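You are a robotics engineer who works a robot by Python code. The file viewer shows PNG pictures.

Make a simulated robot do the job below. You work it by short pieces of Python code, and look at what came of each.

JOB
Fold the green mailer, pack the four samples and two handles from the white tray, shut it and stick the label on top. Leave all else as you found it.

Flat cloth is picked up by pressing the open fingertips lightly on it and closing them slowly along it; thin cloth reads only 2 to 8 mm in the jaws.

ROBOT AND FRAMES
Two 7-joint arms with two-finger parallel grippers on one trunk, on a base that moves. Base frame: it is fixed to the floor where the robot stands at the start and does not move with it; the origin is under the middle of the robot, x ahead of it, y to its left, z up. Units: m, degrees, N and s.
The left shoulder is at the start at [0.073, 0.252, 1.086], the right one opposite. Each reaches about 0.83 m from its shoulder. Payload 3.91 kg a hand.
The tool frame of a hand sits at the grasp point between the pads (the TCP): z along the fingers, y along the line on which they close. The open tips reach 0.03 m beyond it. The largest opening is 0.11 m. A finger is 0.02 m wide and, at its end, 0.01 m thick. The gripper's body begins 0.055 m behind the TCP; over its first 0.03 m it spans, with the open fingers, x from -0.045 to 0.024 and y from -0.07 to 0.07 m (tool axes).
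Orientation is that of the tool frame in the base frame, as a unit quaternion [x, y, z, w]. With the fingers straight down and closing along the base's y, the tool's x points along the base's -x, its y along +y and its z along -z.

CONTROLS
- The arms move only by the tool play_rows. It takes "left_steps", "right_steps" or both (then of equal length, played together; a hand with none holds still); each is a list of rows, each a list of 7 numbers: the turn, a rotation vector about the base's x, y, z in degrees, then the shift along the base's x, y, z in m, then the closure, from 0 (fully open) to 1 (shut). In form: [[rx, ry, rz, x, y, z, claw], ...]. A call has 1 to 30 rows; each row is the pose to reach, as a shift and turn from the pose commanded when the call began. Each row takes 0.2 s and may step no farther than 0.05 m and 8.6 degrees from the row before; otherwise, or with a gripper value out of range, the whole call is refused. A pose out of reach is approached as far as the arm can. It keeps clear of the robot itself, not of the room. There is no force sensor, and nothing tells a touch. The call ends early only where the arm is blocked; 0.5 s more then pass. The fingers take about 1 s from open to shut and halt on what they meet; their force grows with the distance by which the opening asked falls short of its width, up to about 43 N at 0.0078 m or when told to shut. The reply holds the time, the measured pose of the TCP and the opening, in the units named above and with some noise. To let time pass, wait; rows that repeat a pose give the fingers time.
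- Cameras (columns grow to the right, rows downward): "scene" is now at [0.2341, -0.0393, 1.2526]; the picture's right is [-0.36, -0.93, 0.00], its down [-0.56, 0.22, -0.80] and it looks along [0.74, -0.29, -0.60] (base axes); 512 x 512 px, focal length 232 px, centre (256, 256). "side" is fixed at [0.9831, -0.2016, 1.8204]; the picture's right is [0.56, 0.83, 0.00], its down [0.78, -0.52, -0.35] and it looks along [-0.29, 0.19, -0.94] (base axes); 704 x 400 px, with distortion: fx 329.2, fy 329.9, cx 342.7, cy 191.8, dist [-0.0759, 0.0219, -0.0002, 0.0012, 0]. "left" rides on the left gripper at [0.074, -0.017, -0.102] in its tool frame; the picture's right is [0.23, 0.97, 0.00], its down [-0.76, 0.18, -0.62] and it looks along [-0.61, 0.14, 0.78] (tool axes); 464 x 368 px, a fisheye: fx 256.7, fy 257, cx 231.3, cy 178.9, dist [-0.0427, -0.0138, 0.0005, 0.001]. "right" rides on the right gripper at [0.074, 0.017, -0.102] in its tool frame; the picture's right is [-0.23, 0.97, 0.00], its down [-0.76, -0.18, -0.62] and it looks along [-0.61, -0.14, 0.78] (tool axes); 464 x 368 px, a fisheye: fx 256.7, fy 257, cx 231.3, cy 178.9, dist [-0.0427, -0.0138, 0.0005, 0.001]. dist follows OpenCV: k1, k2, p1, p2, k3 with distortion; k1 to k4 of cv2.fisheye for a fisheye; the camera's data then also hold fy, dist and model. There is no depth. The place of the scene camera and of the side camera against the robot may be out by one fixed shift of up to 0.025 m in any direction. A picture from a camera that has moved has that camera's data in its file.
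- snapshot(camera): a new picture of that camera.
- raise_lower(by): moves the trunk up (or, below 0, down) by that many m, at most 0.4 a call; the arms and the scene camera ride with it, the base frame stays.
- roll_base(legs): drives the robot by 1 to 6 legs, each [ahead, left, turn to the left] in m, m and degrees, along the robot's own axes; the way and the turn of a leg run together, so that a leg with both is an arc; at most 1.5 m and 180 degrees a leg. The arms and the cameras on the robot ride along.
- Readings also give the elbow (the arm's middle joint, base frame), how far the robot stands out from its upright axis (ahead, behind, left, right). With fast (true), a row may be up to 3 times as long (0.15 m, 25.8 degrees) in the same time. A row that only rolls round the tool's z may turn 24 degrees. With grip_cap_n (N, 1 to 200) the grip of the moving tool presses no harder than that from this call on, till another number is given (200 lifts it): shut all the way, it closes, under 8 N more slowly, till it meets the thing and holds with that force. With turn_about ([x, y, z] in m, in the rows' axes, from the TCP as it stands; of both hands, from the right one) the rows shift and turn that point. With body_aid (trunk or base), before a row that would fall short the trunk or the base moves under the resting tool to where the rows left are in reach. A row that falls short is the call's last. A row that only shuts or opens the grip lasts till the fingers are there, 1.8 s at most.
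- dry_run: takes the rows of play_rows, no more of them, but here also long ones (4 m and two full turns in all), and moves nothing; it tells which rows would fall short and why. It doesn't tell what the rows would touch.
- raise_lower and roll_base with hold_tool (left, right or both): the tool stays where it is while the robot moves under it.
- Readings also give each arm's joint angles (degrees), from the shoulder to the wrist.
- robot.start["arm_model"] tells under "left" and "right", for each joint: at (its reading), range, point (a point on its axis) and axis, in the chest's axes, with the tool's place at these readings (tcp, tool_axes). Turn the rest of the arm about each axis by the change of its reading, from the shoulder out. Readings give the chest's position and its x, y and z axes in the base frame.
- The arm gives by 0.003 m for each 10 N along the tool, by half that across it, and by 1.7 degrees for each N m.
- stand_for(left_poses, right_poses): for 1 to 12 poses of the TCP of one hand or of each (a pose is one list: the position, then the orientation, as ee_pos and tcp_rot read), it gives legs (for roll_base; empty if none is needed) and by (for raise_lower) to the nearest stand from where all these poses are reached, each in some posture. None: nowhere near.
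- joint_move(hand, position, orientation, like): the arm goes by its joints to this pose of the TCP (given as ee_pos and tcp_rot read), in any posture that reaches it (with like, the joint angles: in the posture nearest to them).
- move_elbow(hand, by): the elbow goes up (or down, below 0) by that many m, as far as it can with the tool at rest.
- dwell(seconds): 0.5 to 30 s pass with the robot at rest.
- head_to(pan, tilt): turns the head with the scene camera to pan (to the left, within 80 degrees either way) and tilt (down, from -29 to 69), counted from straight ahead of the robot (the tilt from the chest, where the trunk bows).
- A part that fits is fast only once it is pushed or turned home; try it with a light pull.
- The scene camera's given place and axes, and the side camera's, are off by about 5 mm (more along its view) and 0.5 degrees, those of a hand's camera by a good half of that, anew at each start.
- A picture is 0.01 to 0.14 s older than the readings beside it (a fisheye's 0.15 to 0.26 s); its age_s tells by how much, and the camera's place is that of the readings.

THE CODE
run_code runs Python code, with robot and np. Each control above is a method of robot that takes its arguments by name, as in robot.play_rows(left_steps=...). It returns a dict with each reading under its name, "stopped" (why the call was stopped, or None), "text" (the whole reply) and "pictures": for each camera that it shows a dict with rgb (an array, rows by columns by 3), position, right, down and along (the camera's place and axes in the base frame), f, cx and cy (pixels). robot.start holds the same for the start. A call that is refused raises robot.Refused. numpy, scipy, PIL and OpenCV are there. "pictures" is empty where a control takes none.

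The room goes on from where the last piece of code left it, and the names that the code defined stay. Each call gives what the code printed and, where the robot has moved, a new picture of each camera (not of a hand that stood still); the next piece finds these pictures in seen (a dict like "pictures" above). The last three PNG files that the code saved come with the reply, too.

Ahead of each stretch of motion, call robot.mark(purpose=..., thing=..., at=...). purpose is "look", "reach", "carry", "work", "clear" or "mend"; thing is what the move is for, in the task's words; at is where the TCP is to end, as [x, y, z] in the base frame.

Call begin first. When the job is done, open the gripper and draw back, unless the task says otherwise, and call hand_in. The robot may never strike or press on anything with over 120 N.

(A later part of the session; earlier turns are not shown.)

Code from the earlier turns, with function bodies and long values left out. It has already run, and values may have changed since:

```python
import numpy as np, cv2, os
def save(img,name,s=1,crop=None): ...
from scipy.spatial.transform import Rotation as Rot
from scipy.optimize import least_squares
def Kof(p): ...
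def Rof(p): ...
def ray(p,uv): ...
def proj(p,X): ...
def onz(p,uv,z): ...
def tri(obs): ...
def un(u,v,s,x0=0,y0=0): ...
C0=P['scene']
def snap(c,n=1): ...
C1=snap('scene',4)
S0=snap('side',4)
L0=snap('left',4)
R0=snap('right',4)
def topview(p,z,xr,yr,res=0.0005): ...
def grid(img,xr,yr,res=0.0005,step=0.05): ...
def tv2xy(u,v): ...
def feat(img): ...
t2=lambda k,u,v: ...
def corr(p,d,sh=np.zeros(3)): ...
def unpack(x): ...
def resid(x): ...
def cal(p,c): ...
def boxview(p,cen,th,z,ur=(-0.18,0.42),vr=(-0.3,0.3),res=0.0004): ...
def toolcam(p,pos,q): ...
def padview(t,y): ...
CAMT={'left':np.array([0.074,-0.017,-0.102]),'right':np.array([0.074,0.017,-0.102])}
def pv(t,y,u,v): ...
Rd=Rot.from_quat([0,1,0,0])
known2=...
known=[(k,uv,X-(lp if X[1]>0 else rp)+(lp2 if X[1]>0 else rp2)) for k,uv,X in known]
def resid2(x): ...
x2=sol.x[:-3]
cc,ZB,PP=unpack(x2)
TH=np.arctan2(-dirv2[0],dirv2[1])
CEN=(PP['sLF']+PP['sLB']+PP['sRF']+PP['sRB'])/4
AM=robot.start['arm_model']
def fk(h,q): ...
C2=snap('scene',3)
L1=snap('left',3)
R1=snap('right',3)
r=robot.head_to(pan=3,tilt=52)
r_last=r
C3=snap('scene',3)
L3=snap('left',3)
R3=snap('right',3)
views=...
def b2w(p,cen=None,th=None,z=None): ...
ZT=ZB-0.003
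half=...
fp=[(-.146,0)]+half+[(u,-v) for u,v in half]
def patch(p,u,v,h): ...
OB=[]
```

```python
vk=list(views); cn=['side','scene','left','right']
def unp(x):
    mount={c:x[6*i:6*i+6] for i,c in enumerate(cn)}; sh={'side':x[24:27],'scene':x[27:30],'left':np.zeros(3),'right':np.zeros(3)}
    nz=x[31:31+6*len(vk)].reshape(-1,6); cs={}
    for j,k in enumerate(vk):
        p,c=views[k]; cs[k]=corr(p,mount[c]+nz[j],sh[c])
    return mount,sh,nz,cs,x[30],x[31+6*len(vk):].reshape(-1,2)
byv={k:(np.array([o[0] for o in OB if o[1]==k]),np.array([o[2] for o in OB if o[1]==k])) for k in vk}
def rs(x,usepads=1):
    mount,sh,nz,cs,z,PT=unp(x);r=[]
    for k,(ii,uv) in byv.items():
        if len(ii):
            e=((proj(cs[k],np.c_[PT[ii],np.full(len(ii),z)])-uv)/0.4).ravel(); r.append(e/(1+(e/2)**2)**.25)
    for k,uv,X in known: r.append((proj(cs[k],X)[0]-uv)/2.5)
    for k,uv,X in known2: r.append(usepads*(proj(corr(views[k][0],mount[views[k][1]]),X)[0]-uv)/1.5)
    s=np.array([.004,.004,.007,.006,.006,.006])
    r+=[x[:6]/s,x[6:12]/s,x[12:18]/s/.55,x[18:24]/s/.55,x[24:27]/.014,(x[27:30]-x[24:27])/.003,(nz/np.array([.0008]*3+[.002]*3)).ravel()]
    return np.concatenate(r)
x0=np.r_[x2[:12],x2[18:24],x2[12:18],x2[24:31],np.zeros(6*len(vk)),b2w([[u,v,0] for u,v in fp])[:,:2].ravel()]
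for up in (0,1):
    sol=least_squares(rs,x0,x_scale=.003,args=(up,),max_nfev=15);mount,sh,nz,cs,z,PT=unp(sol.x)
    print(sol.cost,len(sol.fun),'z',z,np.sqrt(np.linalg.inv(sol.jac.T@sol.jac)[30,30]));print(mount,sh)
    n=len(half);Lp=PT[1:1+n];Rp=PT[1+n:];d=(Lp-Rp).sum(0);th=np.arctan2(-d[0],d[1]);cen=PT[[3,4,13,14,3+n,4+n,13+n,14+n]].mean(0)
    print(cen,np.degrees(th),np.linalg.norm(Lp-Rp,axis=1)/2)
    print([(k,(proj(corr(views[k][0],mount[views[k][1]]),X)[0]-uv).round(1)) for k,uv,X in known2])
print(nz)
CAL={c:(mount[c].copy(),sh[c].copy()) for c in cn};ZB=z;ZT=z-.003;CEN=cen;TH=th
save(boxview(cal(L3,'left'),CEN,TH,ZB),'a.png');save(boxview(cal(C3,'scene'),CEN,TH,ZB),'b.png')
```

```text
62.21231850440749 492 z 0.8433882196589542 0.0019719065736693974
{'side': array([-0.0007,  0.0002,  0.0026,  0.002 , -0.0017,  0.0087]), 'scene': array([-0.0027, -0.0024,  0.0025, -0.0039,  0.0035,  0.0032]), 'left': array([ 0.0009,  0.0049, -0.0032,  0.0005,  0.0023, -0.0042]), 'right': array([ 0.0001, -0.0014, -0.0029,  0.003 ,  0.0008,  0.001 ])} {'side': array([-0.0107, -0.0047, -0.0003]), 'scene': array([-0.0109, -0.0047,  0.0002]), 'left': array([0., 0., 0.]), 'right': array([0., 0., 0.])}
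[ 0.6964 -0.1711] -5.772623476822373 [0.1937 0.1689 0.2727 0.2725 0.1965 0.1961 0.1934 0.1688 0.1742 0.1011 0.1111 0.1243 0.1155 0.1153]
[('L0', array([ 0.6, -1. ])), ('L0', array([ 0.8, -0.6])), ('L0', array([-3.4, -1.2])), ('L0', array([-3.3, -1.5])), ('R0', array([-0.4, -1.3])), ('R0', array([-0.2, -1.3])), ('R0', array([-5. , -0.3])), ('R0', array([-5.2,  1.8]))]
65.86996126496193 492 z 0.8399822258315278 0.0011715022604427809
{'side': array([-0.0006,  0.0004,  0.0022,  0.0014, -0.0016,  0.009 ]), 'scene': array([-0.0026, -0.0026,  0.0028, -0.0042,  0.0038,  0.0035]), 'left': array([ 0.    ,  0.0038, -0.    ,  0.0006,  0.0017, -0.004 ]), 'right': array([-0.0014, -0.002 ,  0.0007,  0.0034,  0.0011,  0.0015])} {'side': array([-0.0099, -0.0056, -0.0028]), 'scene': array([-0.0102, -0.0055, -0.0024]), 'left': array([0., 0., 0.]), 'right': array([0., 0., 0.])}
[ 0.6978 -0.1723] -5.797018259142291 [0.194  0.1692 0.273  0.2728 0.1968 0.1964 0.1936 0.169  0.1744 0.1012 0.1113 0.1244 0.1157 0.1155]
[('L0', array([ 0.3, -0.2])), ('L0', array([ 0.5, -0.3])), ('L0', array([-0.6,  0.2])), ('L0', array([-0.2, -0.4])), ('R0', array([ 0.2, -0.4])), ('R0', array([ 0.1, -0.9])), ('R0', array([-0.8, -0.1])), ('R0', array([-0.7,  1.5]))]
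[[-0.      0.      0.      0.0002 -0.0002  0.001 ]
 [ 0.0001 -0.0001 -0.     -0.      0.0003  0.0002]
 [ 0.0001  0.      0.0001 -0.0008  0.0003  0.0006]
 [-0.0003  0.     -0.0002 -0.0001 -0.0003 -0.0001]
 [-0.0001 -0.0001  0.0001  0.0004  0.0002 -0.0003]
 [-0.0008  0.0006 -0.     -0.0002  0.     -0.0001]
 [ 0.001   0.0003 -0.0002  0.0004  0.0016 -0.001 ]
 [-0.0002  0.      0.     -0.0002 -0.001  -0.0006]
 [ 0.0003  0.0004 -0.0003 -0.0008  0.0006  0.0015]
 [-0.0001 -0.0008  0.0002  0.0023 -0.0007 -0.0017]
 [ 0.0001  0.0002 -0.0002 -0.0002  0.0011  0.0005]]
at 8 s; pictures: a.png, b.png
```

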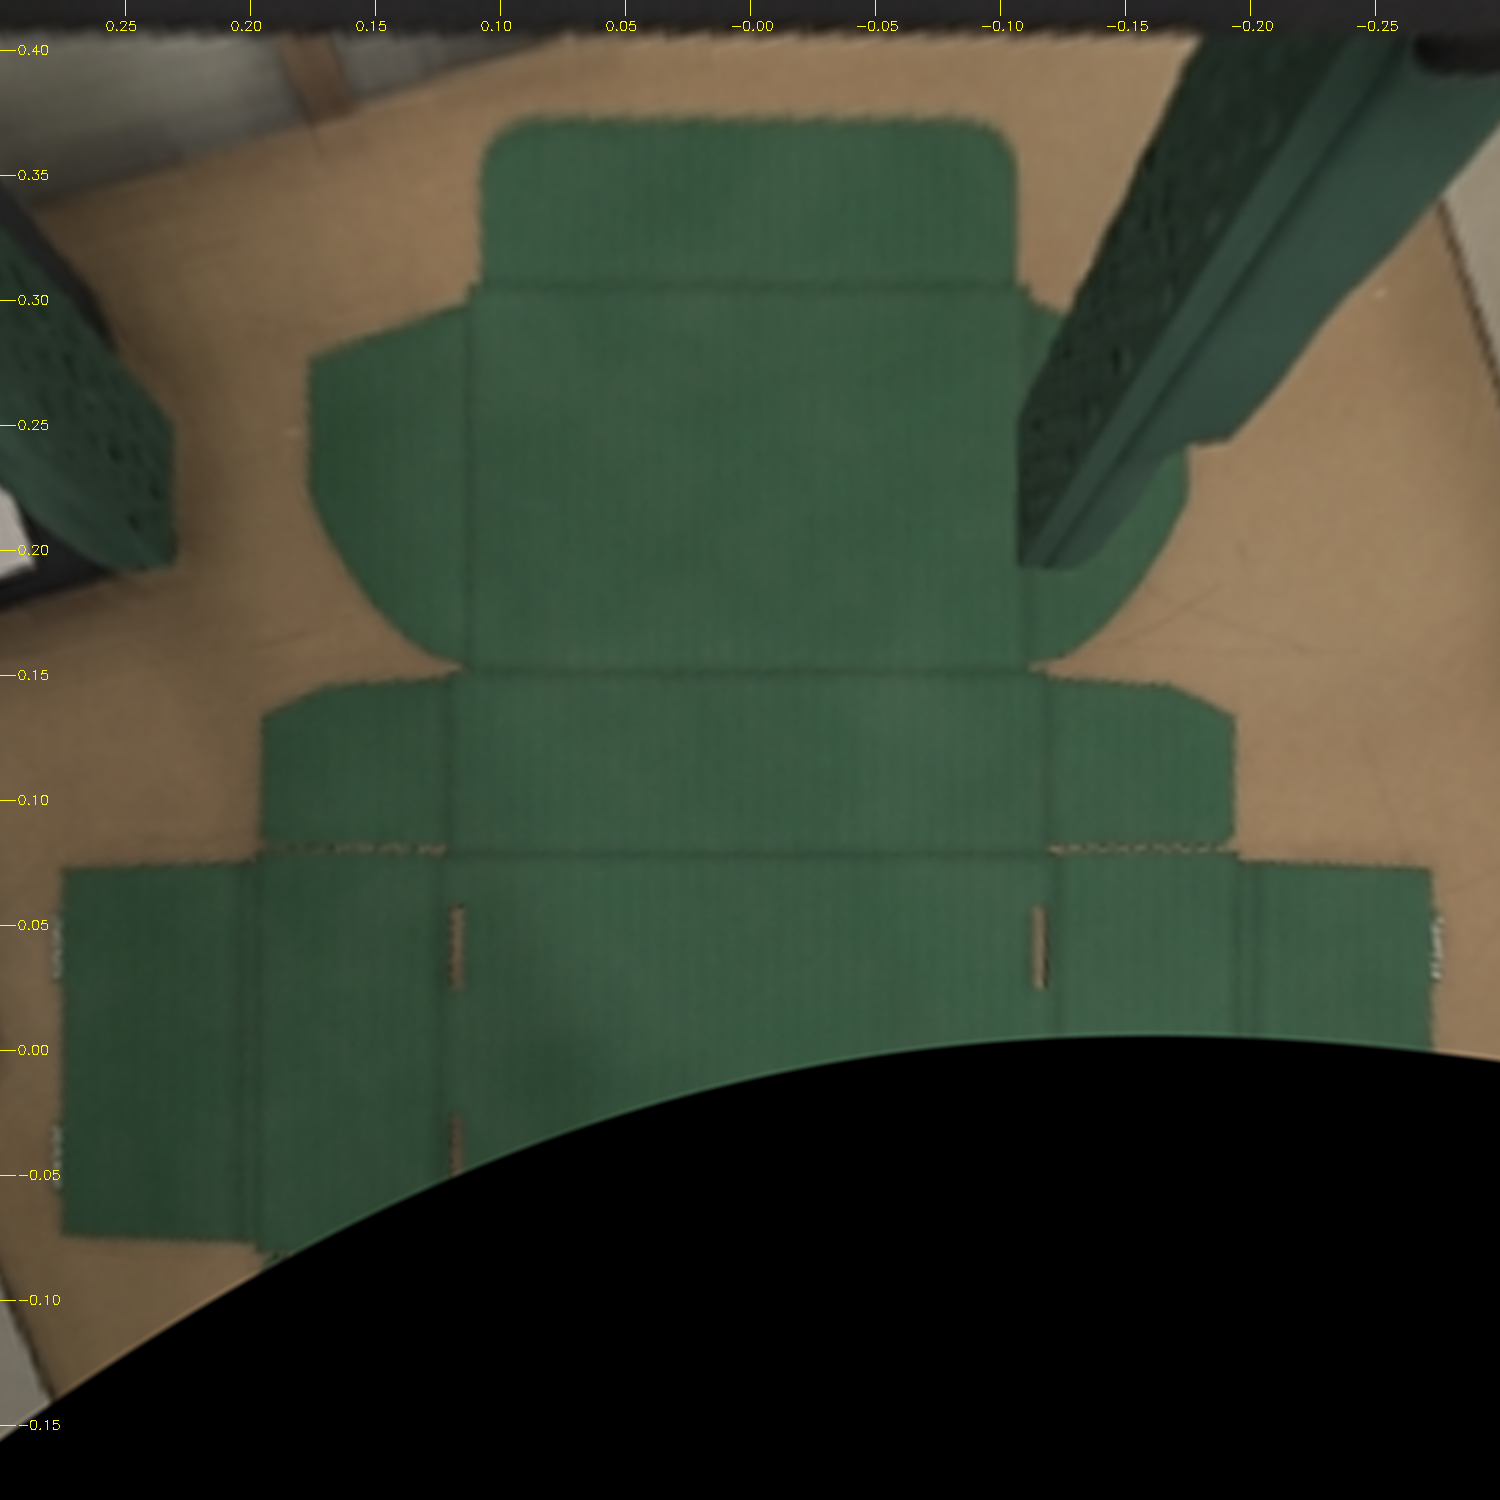

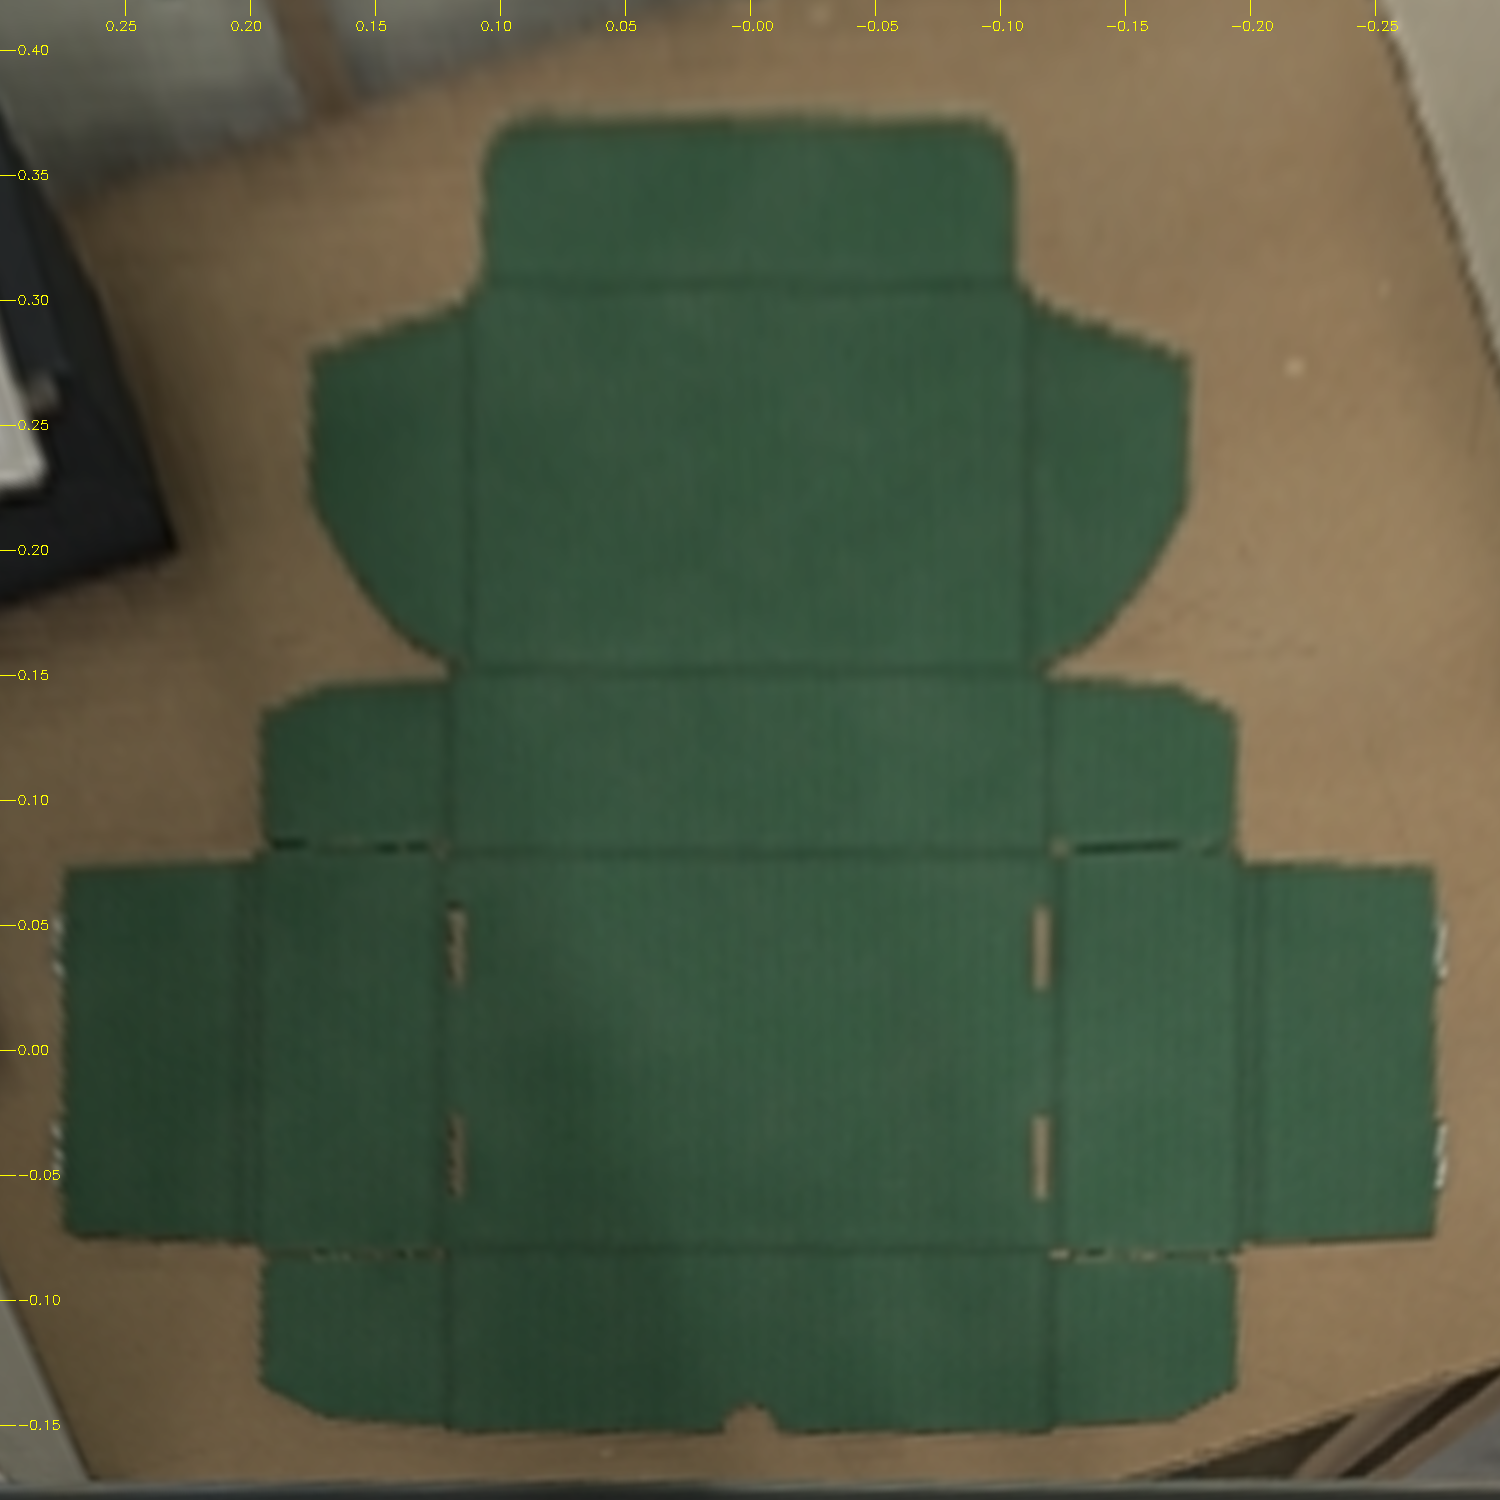

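```python
from scipy.spatial.transform import Slerp
from scipy.interpolate import CubicSpline, PchipInterpolator
LAST=r_last
def chest(r=None):
    r=LAST if r is None else r
    A=np.array(r['chest axes']).T;u,s,vt=np.linalg.svd(A);return np.array(r['chest position']),u@vt
def fkw(h,q,ch=None):
    c,A=chest() if ch is None else ch;t,R,P_,A_=fk(h,q);return c+A@t,A@R,P_@A.T+c,A_@A.T
def jac(t,P_,A_): return np.vstack([np.cross(A_,t-P_).T,A_.T])
def ik(h,p,R,q0,ch=None,it=60):
    q=np.array(q0,float);rg=np.array(AM[h]['range'])
    for _ in range(it):
        t,Rc,P_,A_=fkw(h,q,ch);e=np.r_[p-t,0.3*Rot.from_matrix(R@Rc.T).as_rotvec()]
        if np.linalg.norm(e)<2e-4: break
        J=jac(t,P_,A_);J[3:]*=.3
        dq=np.degrees(J.T@np.linalg.solve(J@J.T+4e-4*np.eye(6),e))
        lim=((q<=rg[:,0]+1e-6)&(dq<0))|((q>=rg[:,1]-1e-6)&(dq>0))
        if lim.any():
            J[:,lim]=0;dq=np.degrees(J.T@np.linalg.solve(J@J.T+4e-4*np.eye(6),e))
        q=np.clip(q+dq*min(1,20/np.abs(dq).max()),rg[:,0],rg[:,1])
    return q,np.linalg.norm(e)
def iks(h,p,R,n=40,ch=None,seed=0):
    rng=np.random.default_rng(seed);rg=np.array(AM[h]['range']);out=[]
    for _ in range(n):
        q0=rng.uniform(rg[:,0],rg[:,1])*.8;q0[1]=rng.uniform(0,70);q0[3]=90;q0[0]=rng.uniform(0,100)
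        q,e=ik(h,p,R,q0,ch)
        if e<1e-3: out.append(q)
    return sorted(out,key=lambda q:(q[5]>0,fkw(h,q,ch)[2][3][2]))
def Rz(a): return Rot.from_euler('z',a,degrees=True).as_matrix()
def Ru(a): return Rot.from_euler('x',a,degrees=True).as_matrix()
def Rv(a): return Rot.from_euler('y',a,degrees=True).as_matrix()
DOWN=np.diag([-1.,1,-1])
def ori(yaw=0,back=0,left=0):
    # box frame: hand yawed, then its wrist leaned toward the robot (back) and to the left
    return Ru(-left)@Rv(-back)@Rz(yaw)@DOWN
def pose(uvw,O,tp=(0,0,.03)):
    R=Rz(np.degrees(TH))@O; return b2w(uvw)-R@np.array(tp,float),R
for h,uvw,O in (('right',(-.166,-.09,.05),ori()),('right',(0.11,-.16,.0),ori()),('right',(0,-.28,.0),ori()),('left',(0.03,.035,0),ori())):
    p,R=pose(uvw,O);print(h,uvw,p)
    for q in iks(h,p,R,24)[::2]: print('  ',q.round(0),fkw(h,q)[2][3].round(2))
print(fkw('left',LAST['left_joint angles'])[0],fkw('right',LAST['right_joint angles'])[0],fkw('right',LAST['right_joint angles'])[2][3])
```

```text
right (-0.166, -0.09, 0.05) [ 0.5235 -0.2451  0.917 ]
code16:21: RuntimeWarning: divide by zero encountered in scalar divide
  q=np.clip(q+dq*min(1,20/np.abs(dq).max()),rg[:,0],rg[:,1])
   [  50.   15.  -72.  123.   47. -114.   90.] [ 0.47 -0.53  1.  ]
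   [  60.   17.  -81.  123.   54. -106.   97.] [ 0.51 -0.55  1.04]
   [  61.   17.  -82.  123.   55. -105.   98.] [ 0.51 -0.55  1.04]
   [ 134.  -20. -145.  123.   92.  -19.  124.] [ 0.55 -0.35  1.4 ]
   [  52.   15.  -73.  123. -132.  113.  -89.] [ 0.48 -0.53  1.01]
   [  96.   13. -113.  123. -108.   73.  -66.] [ 0.59 -0.53  1.21]
right (0.11, -0.16, 0.0) [ 0.7911 -0.3426  0.867 ]
   [  49.   -8.  -18.   66.    5. -105.   20.] [ 0.5  -0.42  1.01]
   [  48.  -22.    5.   66.  -21. -102.    5.] [ 0.48 -0.35  1.02]
   [  55.    3.  -39.   66.   29. -101.   34.] [ 0.51 -0.47  1.03]
   [ 70.  13. -70.  66.  58. -87.  48.] [ 0.55 -0.53  1.09]
   [  90.   14. -108.   66.   89.  -67.   54.] [ 0.58 -0.53  1.18]
   [ 107.    0. -147.   66.  130.  -45.   45.] [ 0.6  -0.47  1.26]
   [  47.  -19.    0.   66.  164.  103. -172.] [ 0.49 -0.36  1.01]
   [  67.   12.  -65.   66. -126.   90. -134.] [ 0.54 -0.52  1.07]
   [  94.   12. -115.   66.  -85.   63. -126.] [ 0.59 -0.53  1.19]
right (0, -0.28, 0.0) [ 0.6695 -0.4509  0.867 ]
   [  27.  -19.   10.  102.  -23. -115.  -14.] [ 0.39 -0.36  0.95]
   [  28.  -23.   14.  103.  -28. -113.  -19.] [ 0.4  -0.34  0.96]
   [  35.   23.  -30.  103.   33. -111.   35.] [ 0.4  -0.58  0.97]
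   [ 61.  42. -71. 103.  60. -88.  57.] [ 0.46 -0.67  1.09]
   [  88.   42. -106.  103.   74.  -68.   65.] [ 0.5  -0.68  1.18]
   [ 115.   25. -147.  103.   94.  -38.   69.] [ 0.55 -0.61  1.3 ]
   [ 28. -23.  14. 103. 152. 113. 161.] [ 0.4  -0.34  0.96]
   [  54.   39.  -61.  103. -124.   93. -127.] [ 0.44 -0.66  1.06]
   [  98.   39. -121.  103. -100.   59. -113.] [ 0.52 -0.67  1.22]
left (0.03, 0.035, 0) [ 0.7312 -0.1405  0.867 ]
   [  33.  -14.  -10.   90.  -10. -114.   11.] [ 0.45 -0.05  0.96]
   [  32.  -23.   -1.   90.  -22. -111.    1.] [ 0.44 -0.09  0.97]
   [  44.   11.  -41.   90.   30. -108.   42.] [0.52 0.07 0.98]
   [ 64.  23. -71.  90.  56. -92.  60.] [0.58 0.13 1.06]
   [  89.   24. -107.   90.   79.  -68.   70.] [0.63 0.13 1.18]
   [ 114.    5. -147.   90.  113.  -37.   66.] [0.64 0.03 1.3 ]
   [  58.   21.  -63.   90. -130.   97. -124.] [0.57 0.12 1.04]
   [  99.   19. -122.   90.  -91.   57. -109.] [0.64 0.1  1.22]
[ 0.7752 -0.1534  1.1457] [ 0.7085 -0.6208  1.1958] [ 0.4097 -0.6896  1.4299]
at 8 s; pictures: none, as the robot has not moved
```

```python
robot.mark(purpose="reach",thing="green mailer",at=[0.773,-0.2,1.145])
r=robot.roll_base(legs=[[0.021,-0.182,15.6]]);r1=r
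r=robot.head_to(pan=12,tilt=52);print(r['text']);LAST=r
print(r1['left_ee_pos'],r1['right_ee_pos'],r1['left_tcp_rot'],r1['right_tcp_rot'])
```

```text
t: 11.7
left_ee_pos: [0.7708, -0.1983, 1.1464]
left_tcp_rot: [-0.086, 0.996, 0.0, 0.001]
left_grip_width: 0.1103
left_joint angles: [103.9, 22.1, -79.4, 85.2, -88.0, 102.0, -116.5]
left_elbow: [0.5707, 0.0253, 1.2715]
right_ee_pos: [0.8325, -0.6671, 1.195]
right_tcp_rot: [-0.086, 0.996, 0.001, 0.002]
right_grip_width: 0.11
right_joint angles: [-26.2, 135.1, 32.9, 90.2, 125.2, -78.2, 23.2]
right_elbow: [0.5643, -0.8136, 1.4274]
trunk travel left (down, up): [-0.5, 0.014]
robot x, y, heading: [0.3029, -0.3779, 9.9]
stands out: [0.544, 0.28, 0.421, 0.555]
chest position: [0.2966, -0.3768, 1.2515]
chest axes: [[0.9681, 0.1687, -0.1851], [-0.1716, 0.9852, 0.0], [0.1823, 0.0318, 0.9827]]
head pan, tilt: [11.9, 52.0]
[0.7707, -0.197, 1.1468] [0.8317, -0.6645, 1.1958] [-0.086, 0.996, -0.001, 0.001] [-0.086, 0.996, 0.0, 0.002]
at 12 s; pictures: scene, right, left, side
```

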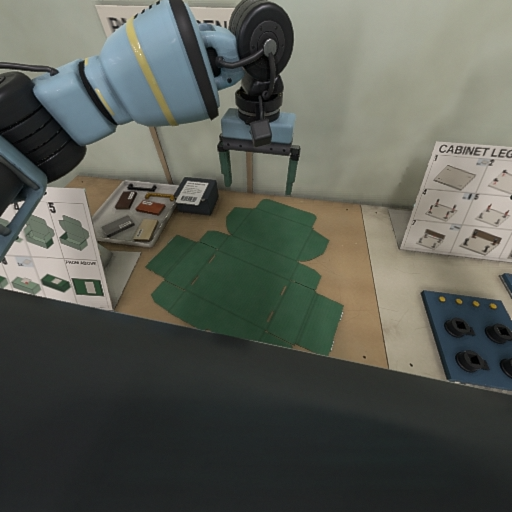

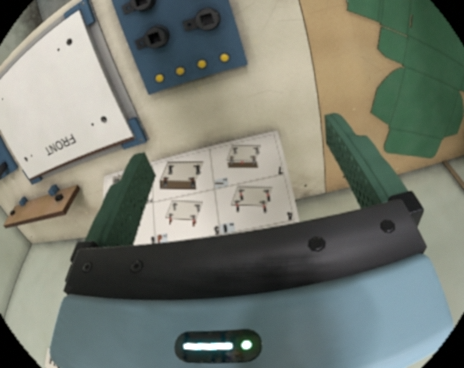

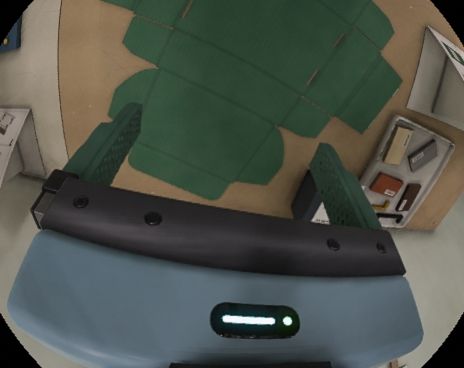

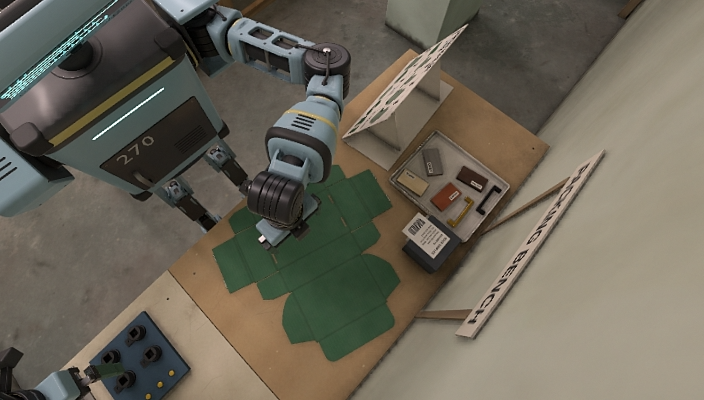

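```python
def meas(h,r=None):
    r=LAST if r is None else r
    p=np.array(r[h+'_ee_pos']);R=Rot.from_quat(r[h+'_tcp_rot']).as_matrix()
    return p,R
def meas2(h,r=None):
    # mean of the reading, the hand camera's place and the arm model
    r=LAST if r is None else r
    p,R=meas(h,r);t,Rf,_,_=fkw(h,r[h+'_joint angles'],chest(r))
    cp=robot.snapshot(camera=h)['pictures'][h];pc=np.array(cp['position'])-R@CAMT[h]
    return np.array([p,pc,t]),R
CMD={}
for h in('left','right'):
    m,R=meas2(h);print(h,m); CMD[h]=[(m.sum(0)+np.array(r1[h+'_ee_pos']))/4,Rz(9.87)@DOWN,0.]
def W(h,uvw=None,O=None,c=None,tp=(0,0,.03),step=.04,n=None,p=None,R=None):
    if uvw is not None: p,R=pose(uvw,O,tp)
    return dict(p=np.array(p,float),R=R,c=c,step=step,n=n)
def plan(h,wps,start=None,smooth=False,rstep=7.5):
    p0,R0,c0=CMD[h] if start is None else start
    Ps=[p0];Rs=[R0];Cs=[c0];ts=[0]
    for w in wps:
        R=Rs[-1] if w['R'] is None else w['R'];c=Cs[-1] if w['c'] is None else w['c']
        ang=np.degrees(Rot.from_matrix(R@Rs[-1].T).magnitude())
        n=w['n'] or max(1,int(np.ceil(max(np.linalg.norm(w['p']-Ps[-1])/w['step'],ang/rstep,abs(c-Cs[-1])/.25)-1e-6)))
        Ps.append(w['p']);Rs.append(R);Cs.append(c);ts.append(ts[-1]+n)
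    t=np.arange(1,ts[-1]+1);Ps=np.array(Ps)
    pp=PchipInterpolator(ts,Ps)(t) if smooth and len(ts)>2 else np.array([np.interp(t,ts,Ps[:,i]) for i in range(3)]).T
    RR=Slerp(ts,Rot.from_matrix(np.array(Rs)))(t).as_matrix();cc_=np.interp(t,ts,Cs)
    return [[a,b,float(c)] for a,b,c in zip(pp,RR,cc_)]
def rows(h,L):
    p0,R0,_=CMD[h]
    return [[*map(float,np.degrees(Rot.from_matrix(R@R0.T).as_rotvec())),*map(float,p-p0),float(np.clip(c,0,1))] for p,R,c in L]
def pad(left,right):
    d={h:L for h,L in(('left',left),('right',right)) if L};n=max(len(L) for L in d.values())
    return {h:L+[L[-1]]*(n-len(L)) for h,L in d.items()},n
def dry(left=None,right=None):
    d,n=pad(left,right);idx=np.unique(np.linspace(0,n-1,min(n,30)).round().astype(int))
    r=robot.dry_run(**{h+'_steps':rows(h,[L[i] for i in idx]) for h,L in d.items()});print('dry',n,'rows:',r['text']);return r
def w2b(p):
    d=np.array(p,float)-[CEN[0],CEN[1],ZT];return d@Rz(np.degrees(TH))
def report(r,hs=('left','right')):
    print('t',r['t'],'stopped',r['stopped'],{k:v for k,v in r.items() if k not in robot.start and k!='pictures'})
    for h in hs:
        p,R=meas(h,r);Rb=Rz(np.degrees(TH))
        print(h,'tip(box)',w2b(p+R@[0,0,.03]).round(4),'err mm',((p-CMD[h][0])@Rb*1e3).round(1),'deg',(np.degrees(Rot.from_matrix(R@CMD[h][1].T).as_rotvec())@Rb).round(1),'grip',r[h+'_grip_width'],'q',np.round(r[h+'_joint angles']).astype(int),'elbow',np.round(r[h+'_elbow'],2))
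def play(left=None,right=None,**kw):
    global LAST
    d,n=pad(left,right);k=int(np.ceil(n/30));cuts=np.linspace(0,n,k+1).round().astype(int)
    for a,b in zip(cuts[:-1],cuts[1:]):
        r=robot.play_rows(**{h+'_steps':rows(h,L[a:b]) for h,L in d.items()},**kw);LAST=r
        for h,L in d.items(): CMD[h]=list(L[b-1])
        if r['stopped']: print(r['text']);report(r);raise RuntimeError('stopped: %s'%r['stopped'])
    report(r);return r
SHEET=np.array([[.511,.099,.84],[.650,.146,1.10],[.524,.543,1.10],[.387,.499,.84]])
def sheetpts():
    a=np.linspace(0,1,14)[:,None,None];b=np.linspace(0,1,20)[None,:,None]
    return (SHEET[0]+a*(SHEET[1]-SHEET[0])+b*(SHEET[3]-SHEET[0])).reshape(-1,3)
SP=sheetpts()
def armclear(h,q,ch=None):
    t,R,P_,_=fkw(h,q,ch);a=np.linspace(0,1,8)[:,None]
    pts_=np.vstack([P_[1]+a*(P_[3]-P_[1]),P_[3]+a*(P_[5]-P_[3]),P_[5]+a*(t-.08*R[:,2]-P_[5])])
    return np.linalg.norm(pts_[:,None]-SP[None],axis=2).min()-.065
def sim(h,L,q=None,ch=None,every=4):
    q=np.array(LAST[h+'_joint angles'] if q is None else q);mn=9;me=0
    for i,(p,R,c) in enumerate(L):
        q,e=ik(h,p,R,q,ch);cl=armclear(h,q,ch);mn=min(mn,cl);me=max(me,e)
        if every and(i%every==every-1 or i==len(L)-1): print(' ',h,i,q.round(0),'err %.4f'%e,'elbow',fkw(h,q,ch)[2][3].round(2),'sheet %.2f'%cl)
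    print(h,'max err %.4f min sheet clearance %.3f'%(me,mn));return q
def mark(purpose,thing,L): robot.mark(purpose=purpose,thing=thing,at=[float(v) for v in L[-1][0]])
LL=plan('left',[W('left',(0.03,0.035,0.03),ori())])
sim('left',LL);dry(left=LL)
p,R=pose((-.166,-.09,.07),ori())
for q in iks('right',p,R,30)[::2]: print('  ',q.round(0),fkw('right',q)[2][3].round(2))
```

```text
left [[ 0.7708 -0.1983  1.1464]
 [ 0.7709 -0.1991  1.1469]
 [ 0.7718 -0.1982  1.1463]]
right [[ 0.8325 -0.6671  1.195 ]
 [ 0.8332 -0.6659  1.1952]
 [ 0.8329 -0.6664  1.1964]]
  left 3 [  91.   30.  -86.   94.  -98.   90. -125.] err 0.0000 elbow [0.54 0.07 1.2 ] sheet 0.10
  left 6 [  82.   33.  -91.   93. -106.   79. -134.] err 0.0000 elbow [0.52 0.08 1.15] sheet 0.08
left max err 0.0000 min sheet clearance 0.080
dry 7 rows: every row is in reach
   [  55.   -4.  -76.  107.   47. -115.  112.] [ 0.58 -0.53  1.02]
   [  55.   -4.  -77.  107.   47. -115.  112.] [ 0.58 -0.53  1.02]
   [  61.   -3.  -81.  107.   53. -110.  116.] [ 0.6  -0.53  1.04]
   [ 74.  -2. -91. 107.  64. -98. 124.] [ 0.64 -0.53  1.1 ]
   [  89.   -4. -103.  107.   75.  -82.  129.] [ 0.67 -0.51  1.18]
   [  58.   -4.  -79.  107. -129.  112.  -66.] [ 0.6  -0.53  1.03]
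   [  76.   -2.  -92.  107. -114.   96.  -55.] [ 0.65 -0.53  1.11]
   [  94.   -6. -107.  107. -101.   77.  -49.] [ 0.67 -0.51  1.2 ]
   [ 127.  -23. -129.  107.  -72.   38.  -52.] [ 0.6  -0.43  1.36]
at 12 s; pictures: scene, side
```

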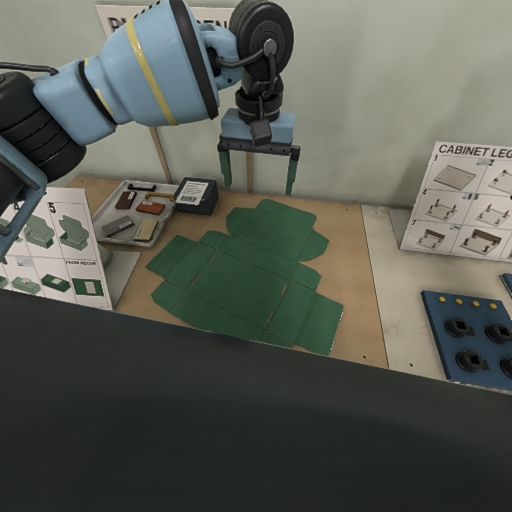

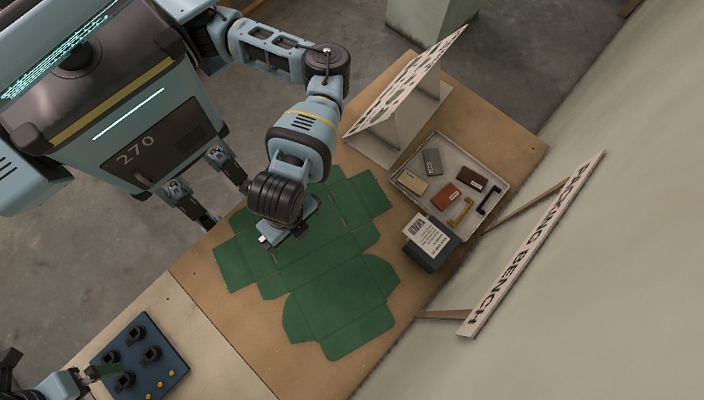

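```python
C4=snap('scene',3); S4=snap('side',2); L4=snap('left',3); R4=snap('right',3)
def blob(p,uv,w=4,dark=True):
    g=p['rgb'].astype(float).mean(2);u,v=int(round(uv[0])),int(round(uv[1]))
    for _ in range(2):
        s=g[v-w:v+w+1,u-w:u+w+1];d=(np.median(s)-s)*(1 if dark else -1);d=np.clip(d-.3*d.max(),0,None)
        yy,xx=np.mgrid[v-w:v+w+1,u-w:u+w+1];c=np.array([(xx*d).sum(),(yy*d).sum()])/d.sum();u,v=int(round(c[0])),int(round(c[1]))
    return c
cv_={'S0':cal(S0,'side'),'C3':cal(C3,'scene'),'C4':cal(C4,'scene'),'R3':cal(R3,'right'),'R0':cal(R0,'right'),'R1':cal(R1,'right'),'C0':cal(C0,'scene')}
for X0 in (onz(cv_['S0'],(194,273),ZT)[0],onz(cv_['S0'],(167,298),ZT)[0]):
    o=[]
    for k in('S0','C3','C4','R3','R1'):
        p=cv_[k];uv=proj(p,X0)[0]
        if uv.min()>6 and uv[1]<p['rgb'].shape[0]-6: o.append((p,blob(p,uv)));print(k,uv,o[-1][1],onz(p,o[-1][1],ZT))
    print(tri(o))
save(C4['rgb'],'a.png',6,(300,190,512,400));save(R3['rgb'],'b.png',5,(200,0,400,230));save(C3['rgb'],'c.png',8,(290,270,440,380))
```

```text
S0 [194. 273.] [193.8424 273.216 ] [[ 0.6319 -0.5152  0.837 ]]
C3 [369.0788 309.7211] [369.6058 309.6847] [[ 0.6316 -0.5159  0.837 ]]
C4 [363.3293 356.5973] [363.9275 356.6482] [[ 0.632  -0.5158  0.837 ]]
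R1 [183.7244 140.8344] [183.1502 142.1777] [[ 0.6343 -0.5167  0.837 ]]
(array([ 0.6321, -0.5154,  0.8382]), [0.0006, 0.0009, 0.0006, 0.0016])
S0 [167. 298.] [167.3671 298.5354] [[ 0.6536 -0.614   0.837 ]]
C3 [403.414  300.8722] [403.5119 300.4842] [[ 0.6527 -0.6151  0.837 ]]
C4 [410.3814 365.0984] [410.8338 364.6559] [[ 0.653  -0.6153  0.837 ]]
R3 [223.761  20.841] [223.5387  21.7556] [[ 0.6531 -0.6153  0.837 ]]
R1 [145.4678 158.5416] [144.2209 161.5036] [[ 0.6582 -0.6206  0.837 ]]
(array([ 0.6534, -0.6151,  0.8392]), [0.0019, 0.0018, 0.0014, 0.0004, 0.0044])
at 12 s; pictures: a.png, b.png, c.png
```

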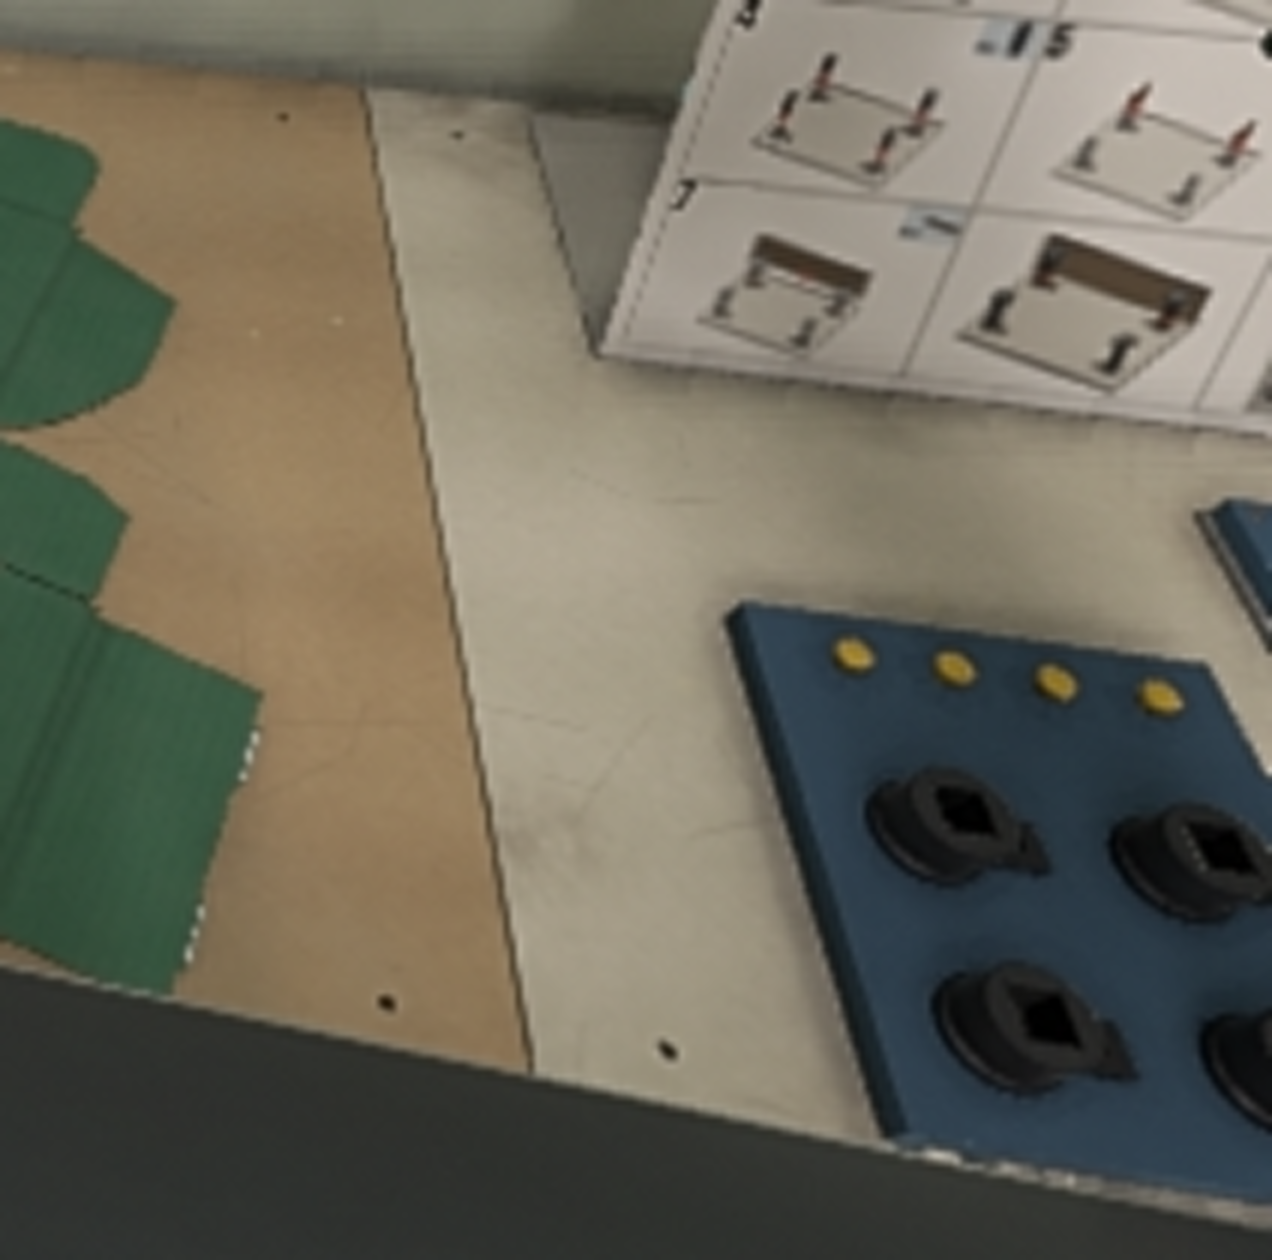

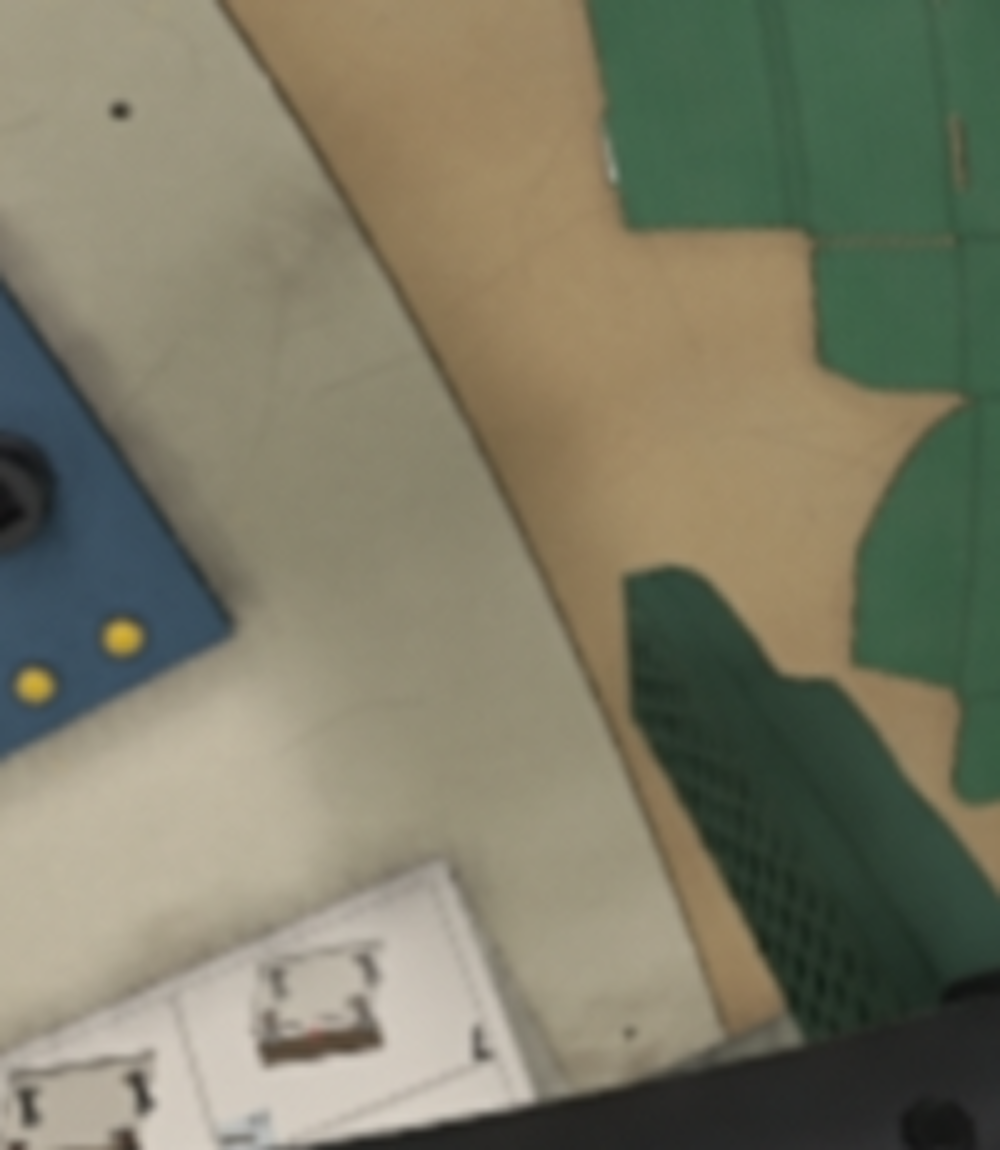

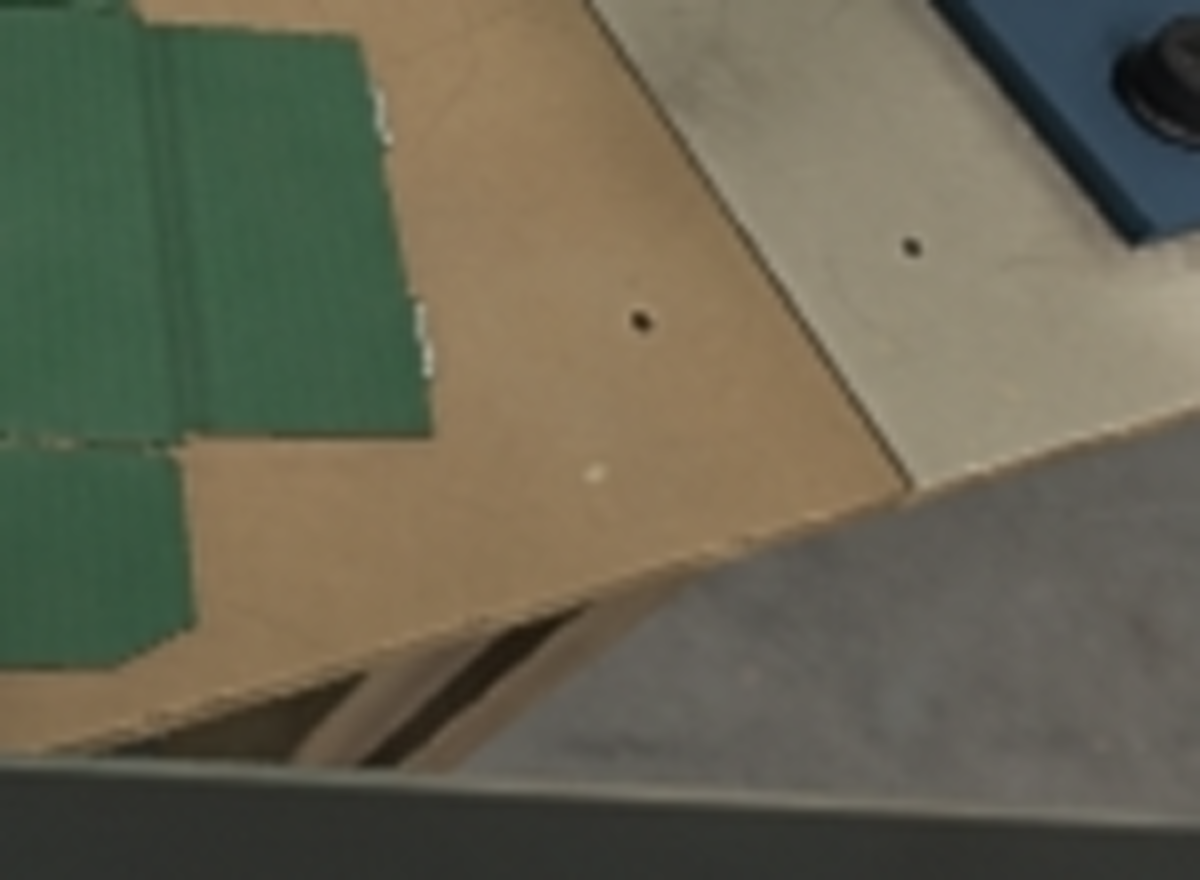

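```python
LL=plan('left',[W('left',(0.0,0.045,0.035),ori(),step=.045),W('left',(0.0,0.045,0.008),ori(),step=.015),W('left',(0.0,0.045,-0.001),ori(),step=.004)],smooth=True)
mark('reach','green mailer',LL)
r=play(left=LL)
m,_=meas2('left');print((m-CMD['left'][0])*1e3)
save(snap('left',2)['rgb'],'a.png',3)
```

```text
Traceback (most recent call last):
  File "code20", line 4, in <module>
    r=play(left=LL)
  File "code18", line 50, in play
    r=robot.play_rows(**{h+'_steps':rows(h,L[a:b]) for h,L in d.items()},**kw);LAST=r
Refused: row 1 steps farther than a row can; nothing moved
at 12 s; pictures: scene, side
```

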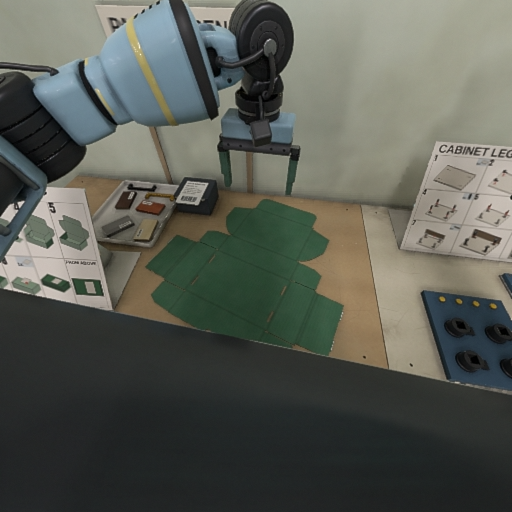

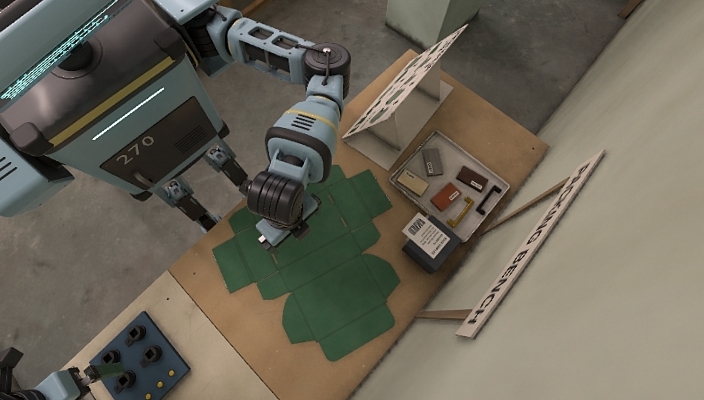

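```python
def plan(h,wps,start=None,smooth=False,rstep=7.5):
    p0,R0,c0=CMD[h] if start is None else start
    Ps=[p0];Rs=[R0];Cs=[c0];ts=[0]
    for w in wps:
        R=Rs[-1] if w['R'] is None else w['R'];c=Cs[-1] if w['c'] is None else w['c']
        ang=np.degrees(Rot.from_matrix(R@Rs[-1].T).magnitude())
        n=w['n'] or max(1,int(np.ceil(max(np.linalg.norm(w['p']-Ps[-1])/w['step'],ang/rstep,abs(c-Cs[-1])/.25)-1e-6)))
        Ps.append(w['p']);Rs.append(R);Cs.append(c);ts.append(ts[-1]+n)
    t=np.arange(0,ts[-1]+1);Ps=np.array(Ps)
    pp=np.array([np.interp(t,ts,Ps[:,i]) for i in range(3)]).T
    for _ in range(int(smooth)): pp[1:-1]=.25*pp[:-2]+.5*pp[1:-1]+.25*pp[2:]
    RR=Slerp(ts,Rot.from_matrix(np.array(Rs)))(t).as_matrix();cc_=np.interp(t,ts,Cs)
    return [[a,b,float(c)] for a,b,c in zip(pp,RR,cc_)][1:]
LL=plan('left',[W('left',(0.0,0.045,0.035),ori(),step=.045),W('left',(0.0,0.045,0.008),ori(),step=.015),W('left',(0.0,0.045,-0.001),ori(),step=.004)],smooth=True)
mark('reach','green mailer',LL)
r=play(left=LL)
m,_=meas2('left');print((m-CMD['left'][0])*1e3)
save(snap('left',2)['rgb'],'a.png',3)
```

```text
t 14.0 stopped None {"left joints allow a turn about the tool's z of": [40.0, -340.0]}
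left tip(box) [0.0005 0.0452 0.0072] err mm [0.4 0.2 8.2] deg [ 0.  -0.2  0.1] grip 0.1097 q [  79   37  -92   97 -110   77 -133] elbow [0.5  0.09 1.14]
right tip(box) [ 0.1821 -0.4787  0.3284] err mm [-2.  -1.2 -0.2] deg [ 0.2 -0.2 -0. ] grip 0.11 q [-26 135  33  90 125 -78  23] elbow [ 0.57 -0.81  1.43]
[[ 0.3685  0.1238  8.2178]
 [ 0.103   0.8296  6.3175]
 [-0.4282 -0.1441  7.9406]]
at 14 s; pictures: scene, left, side, a.png
```

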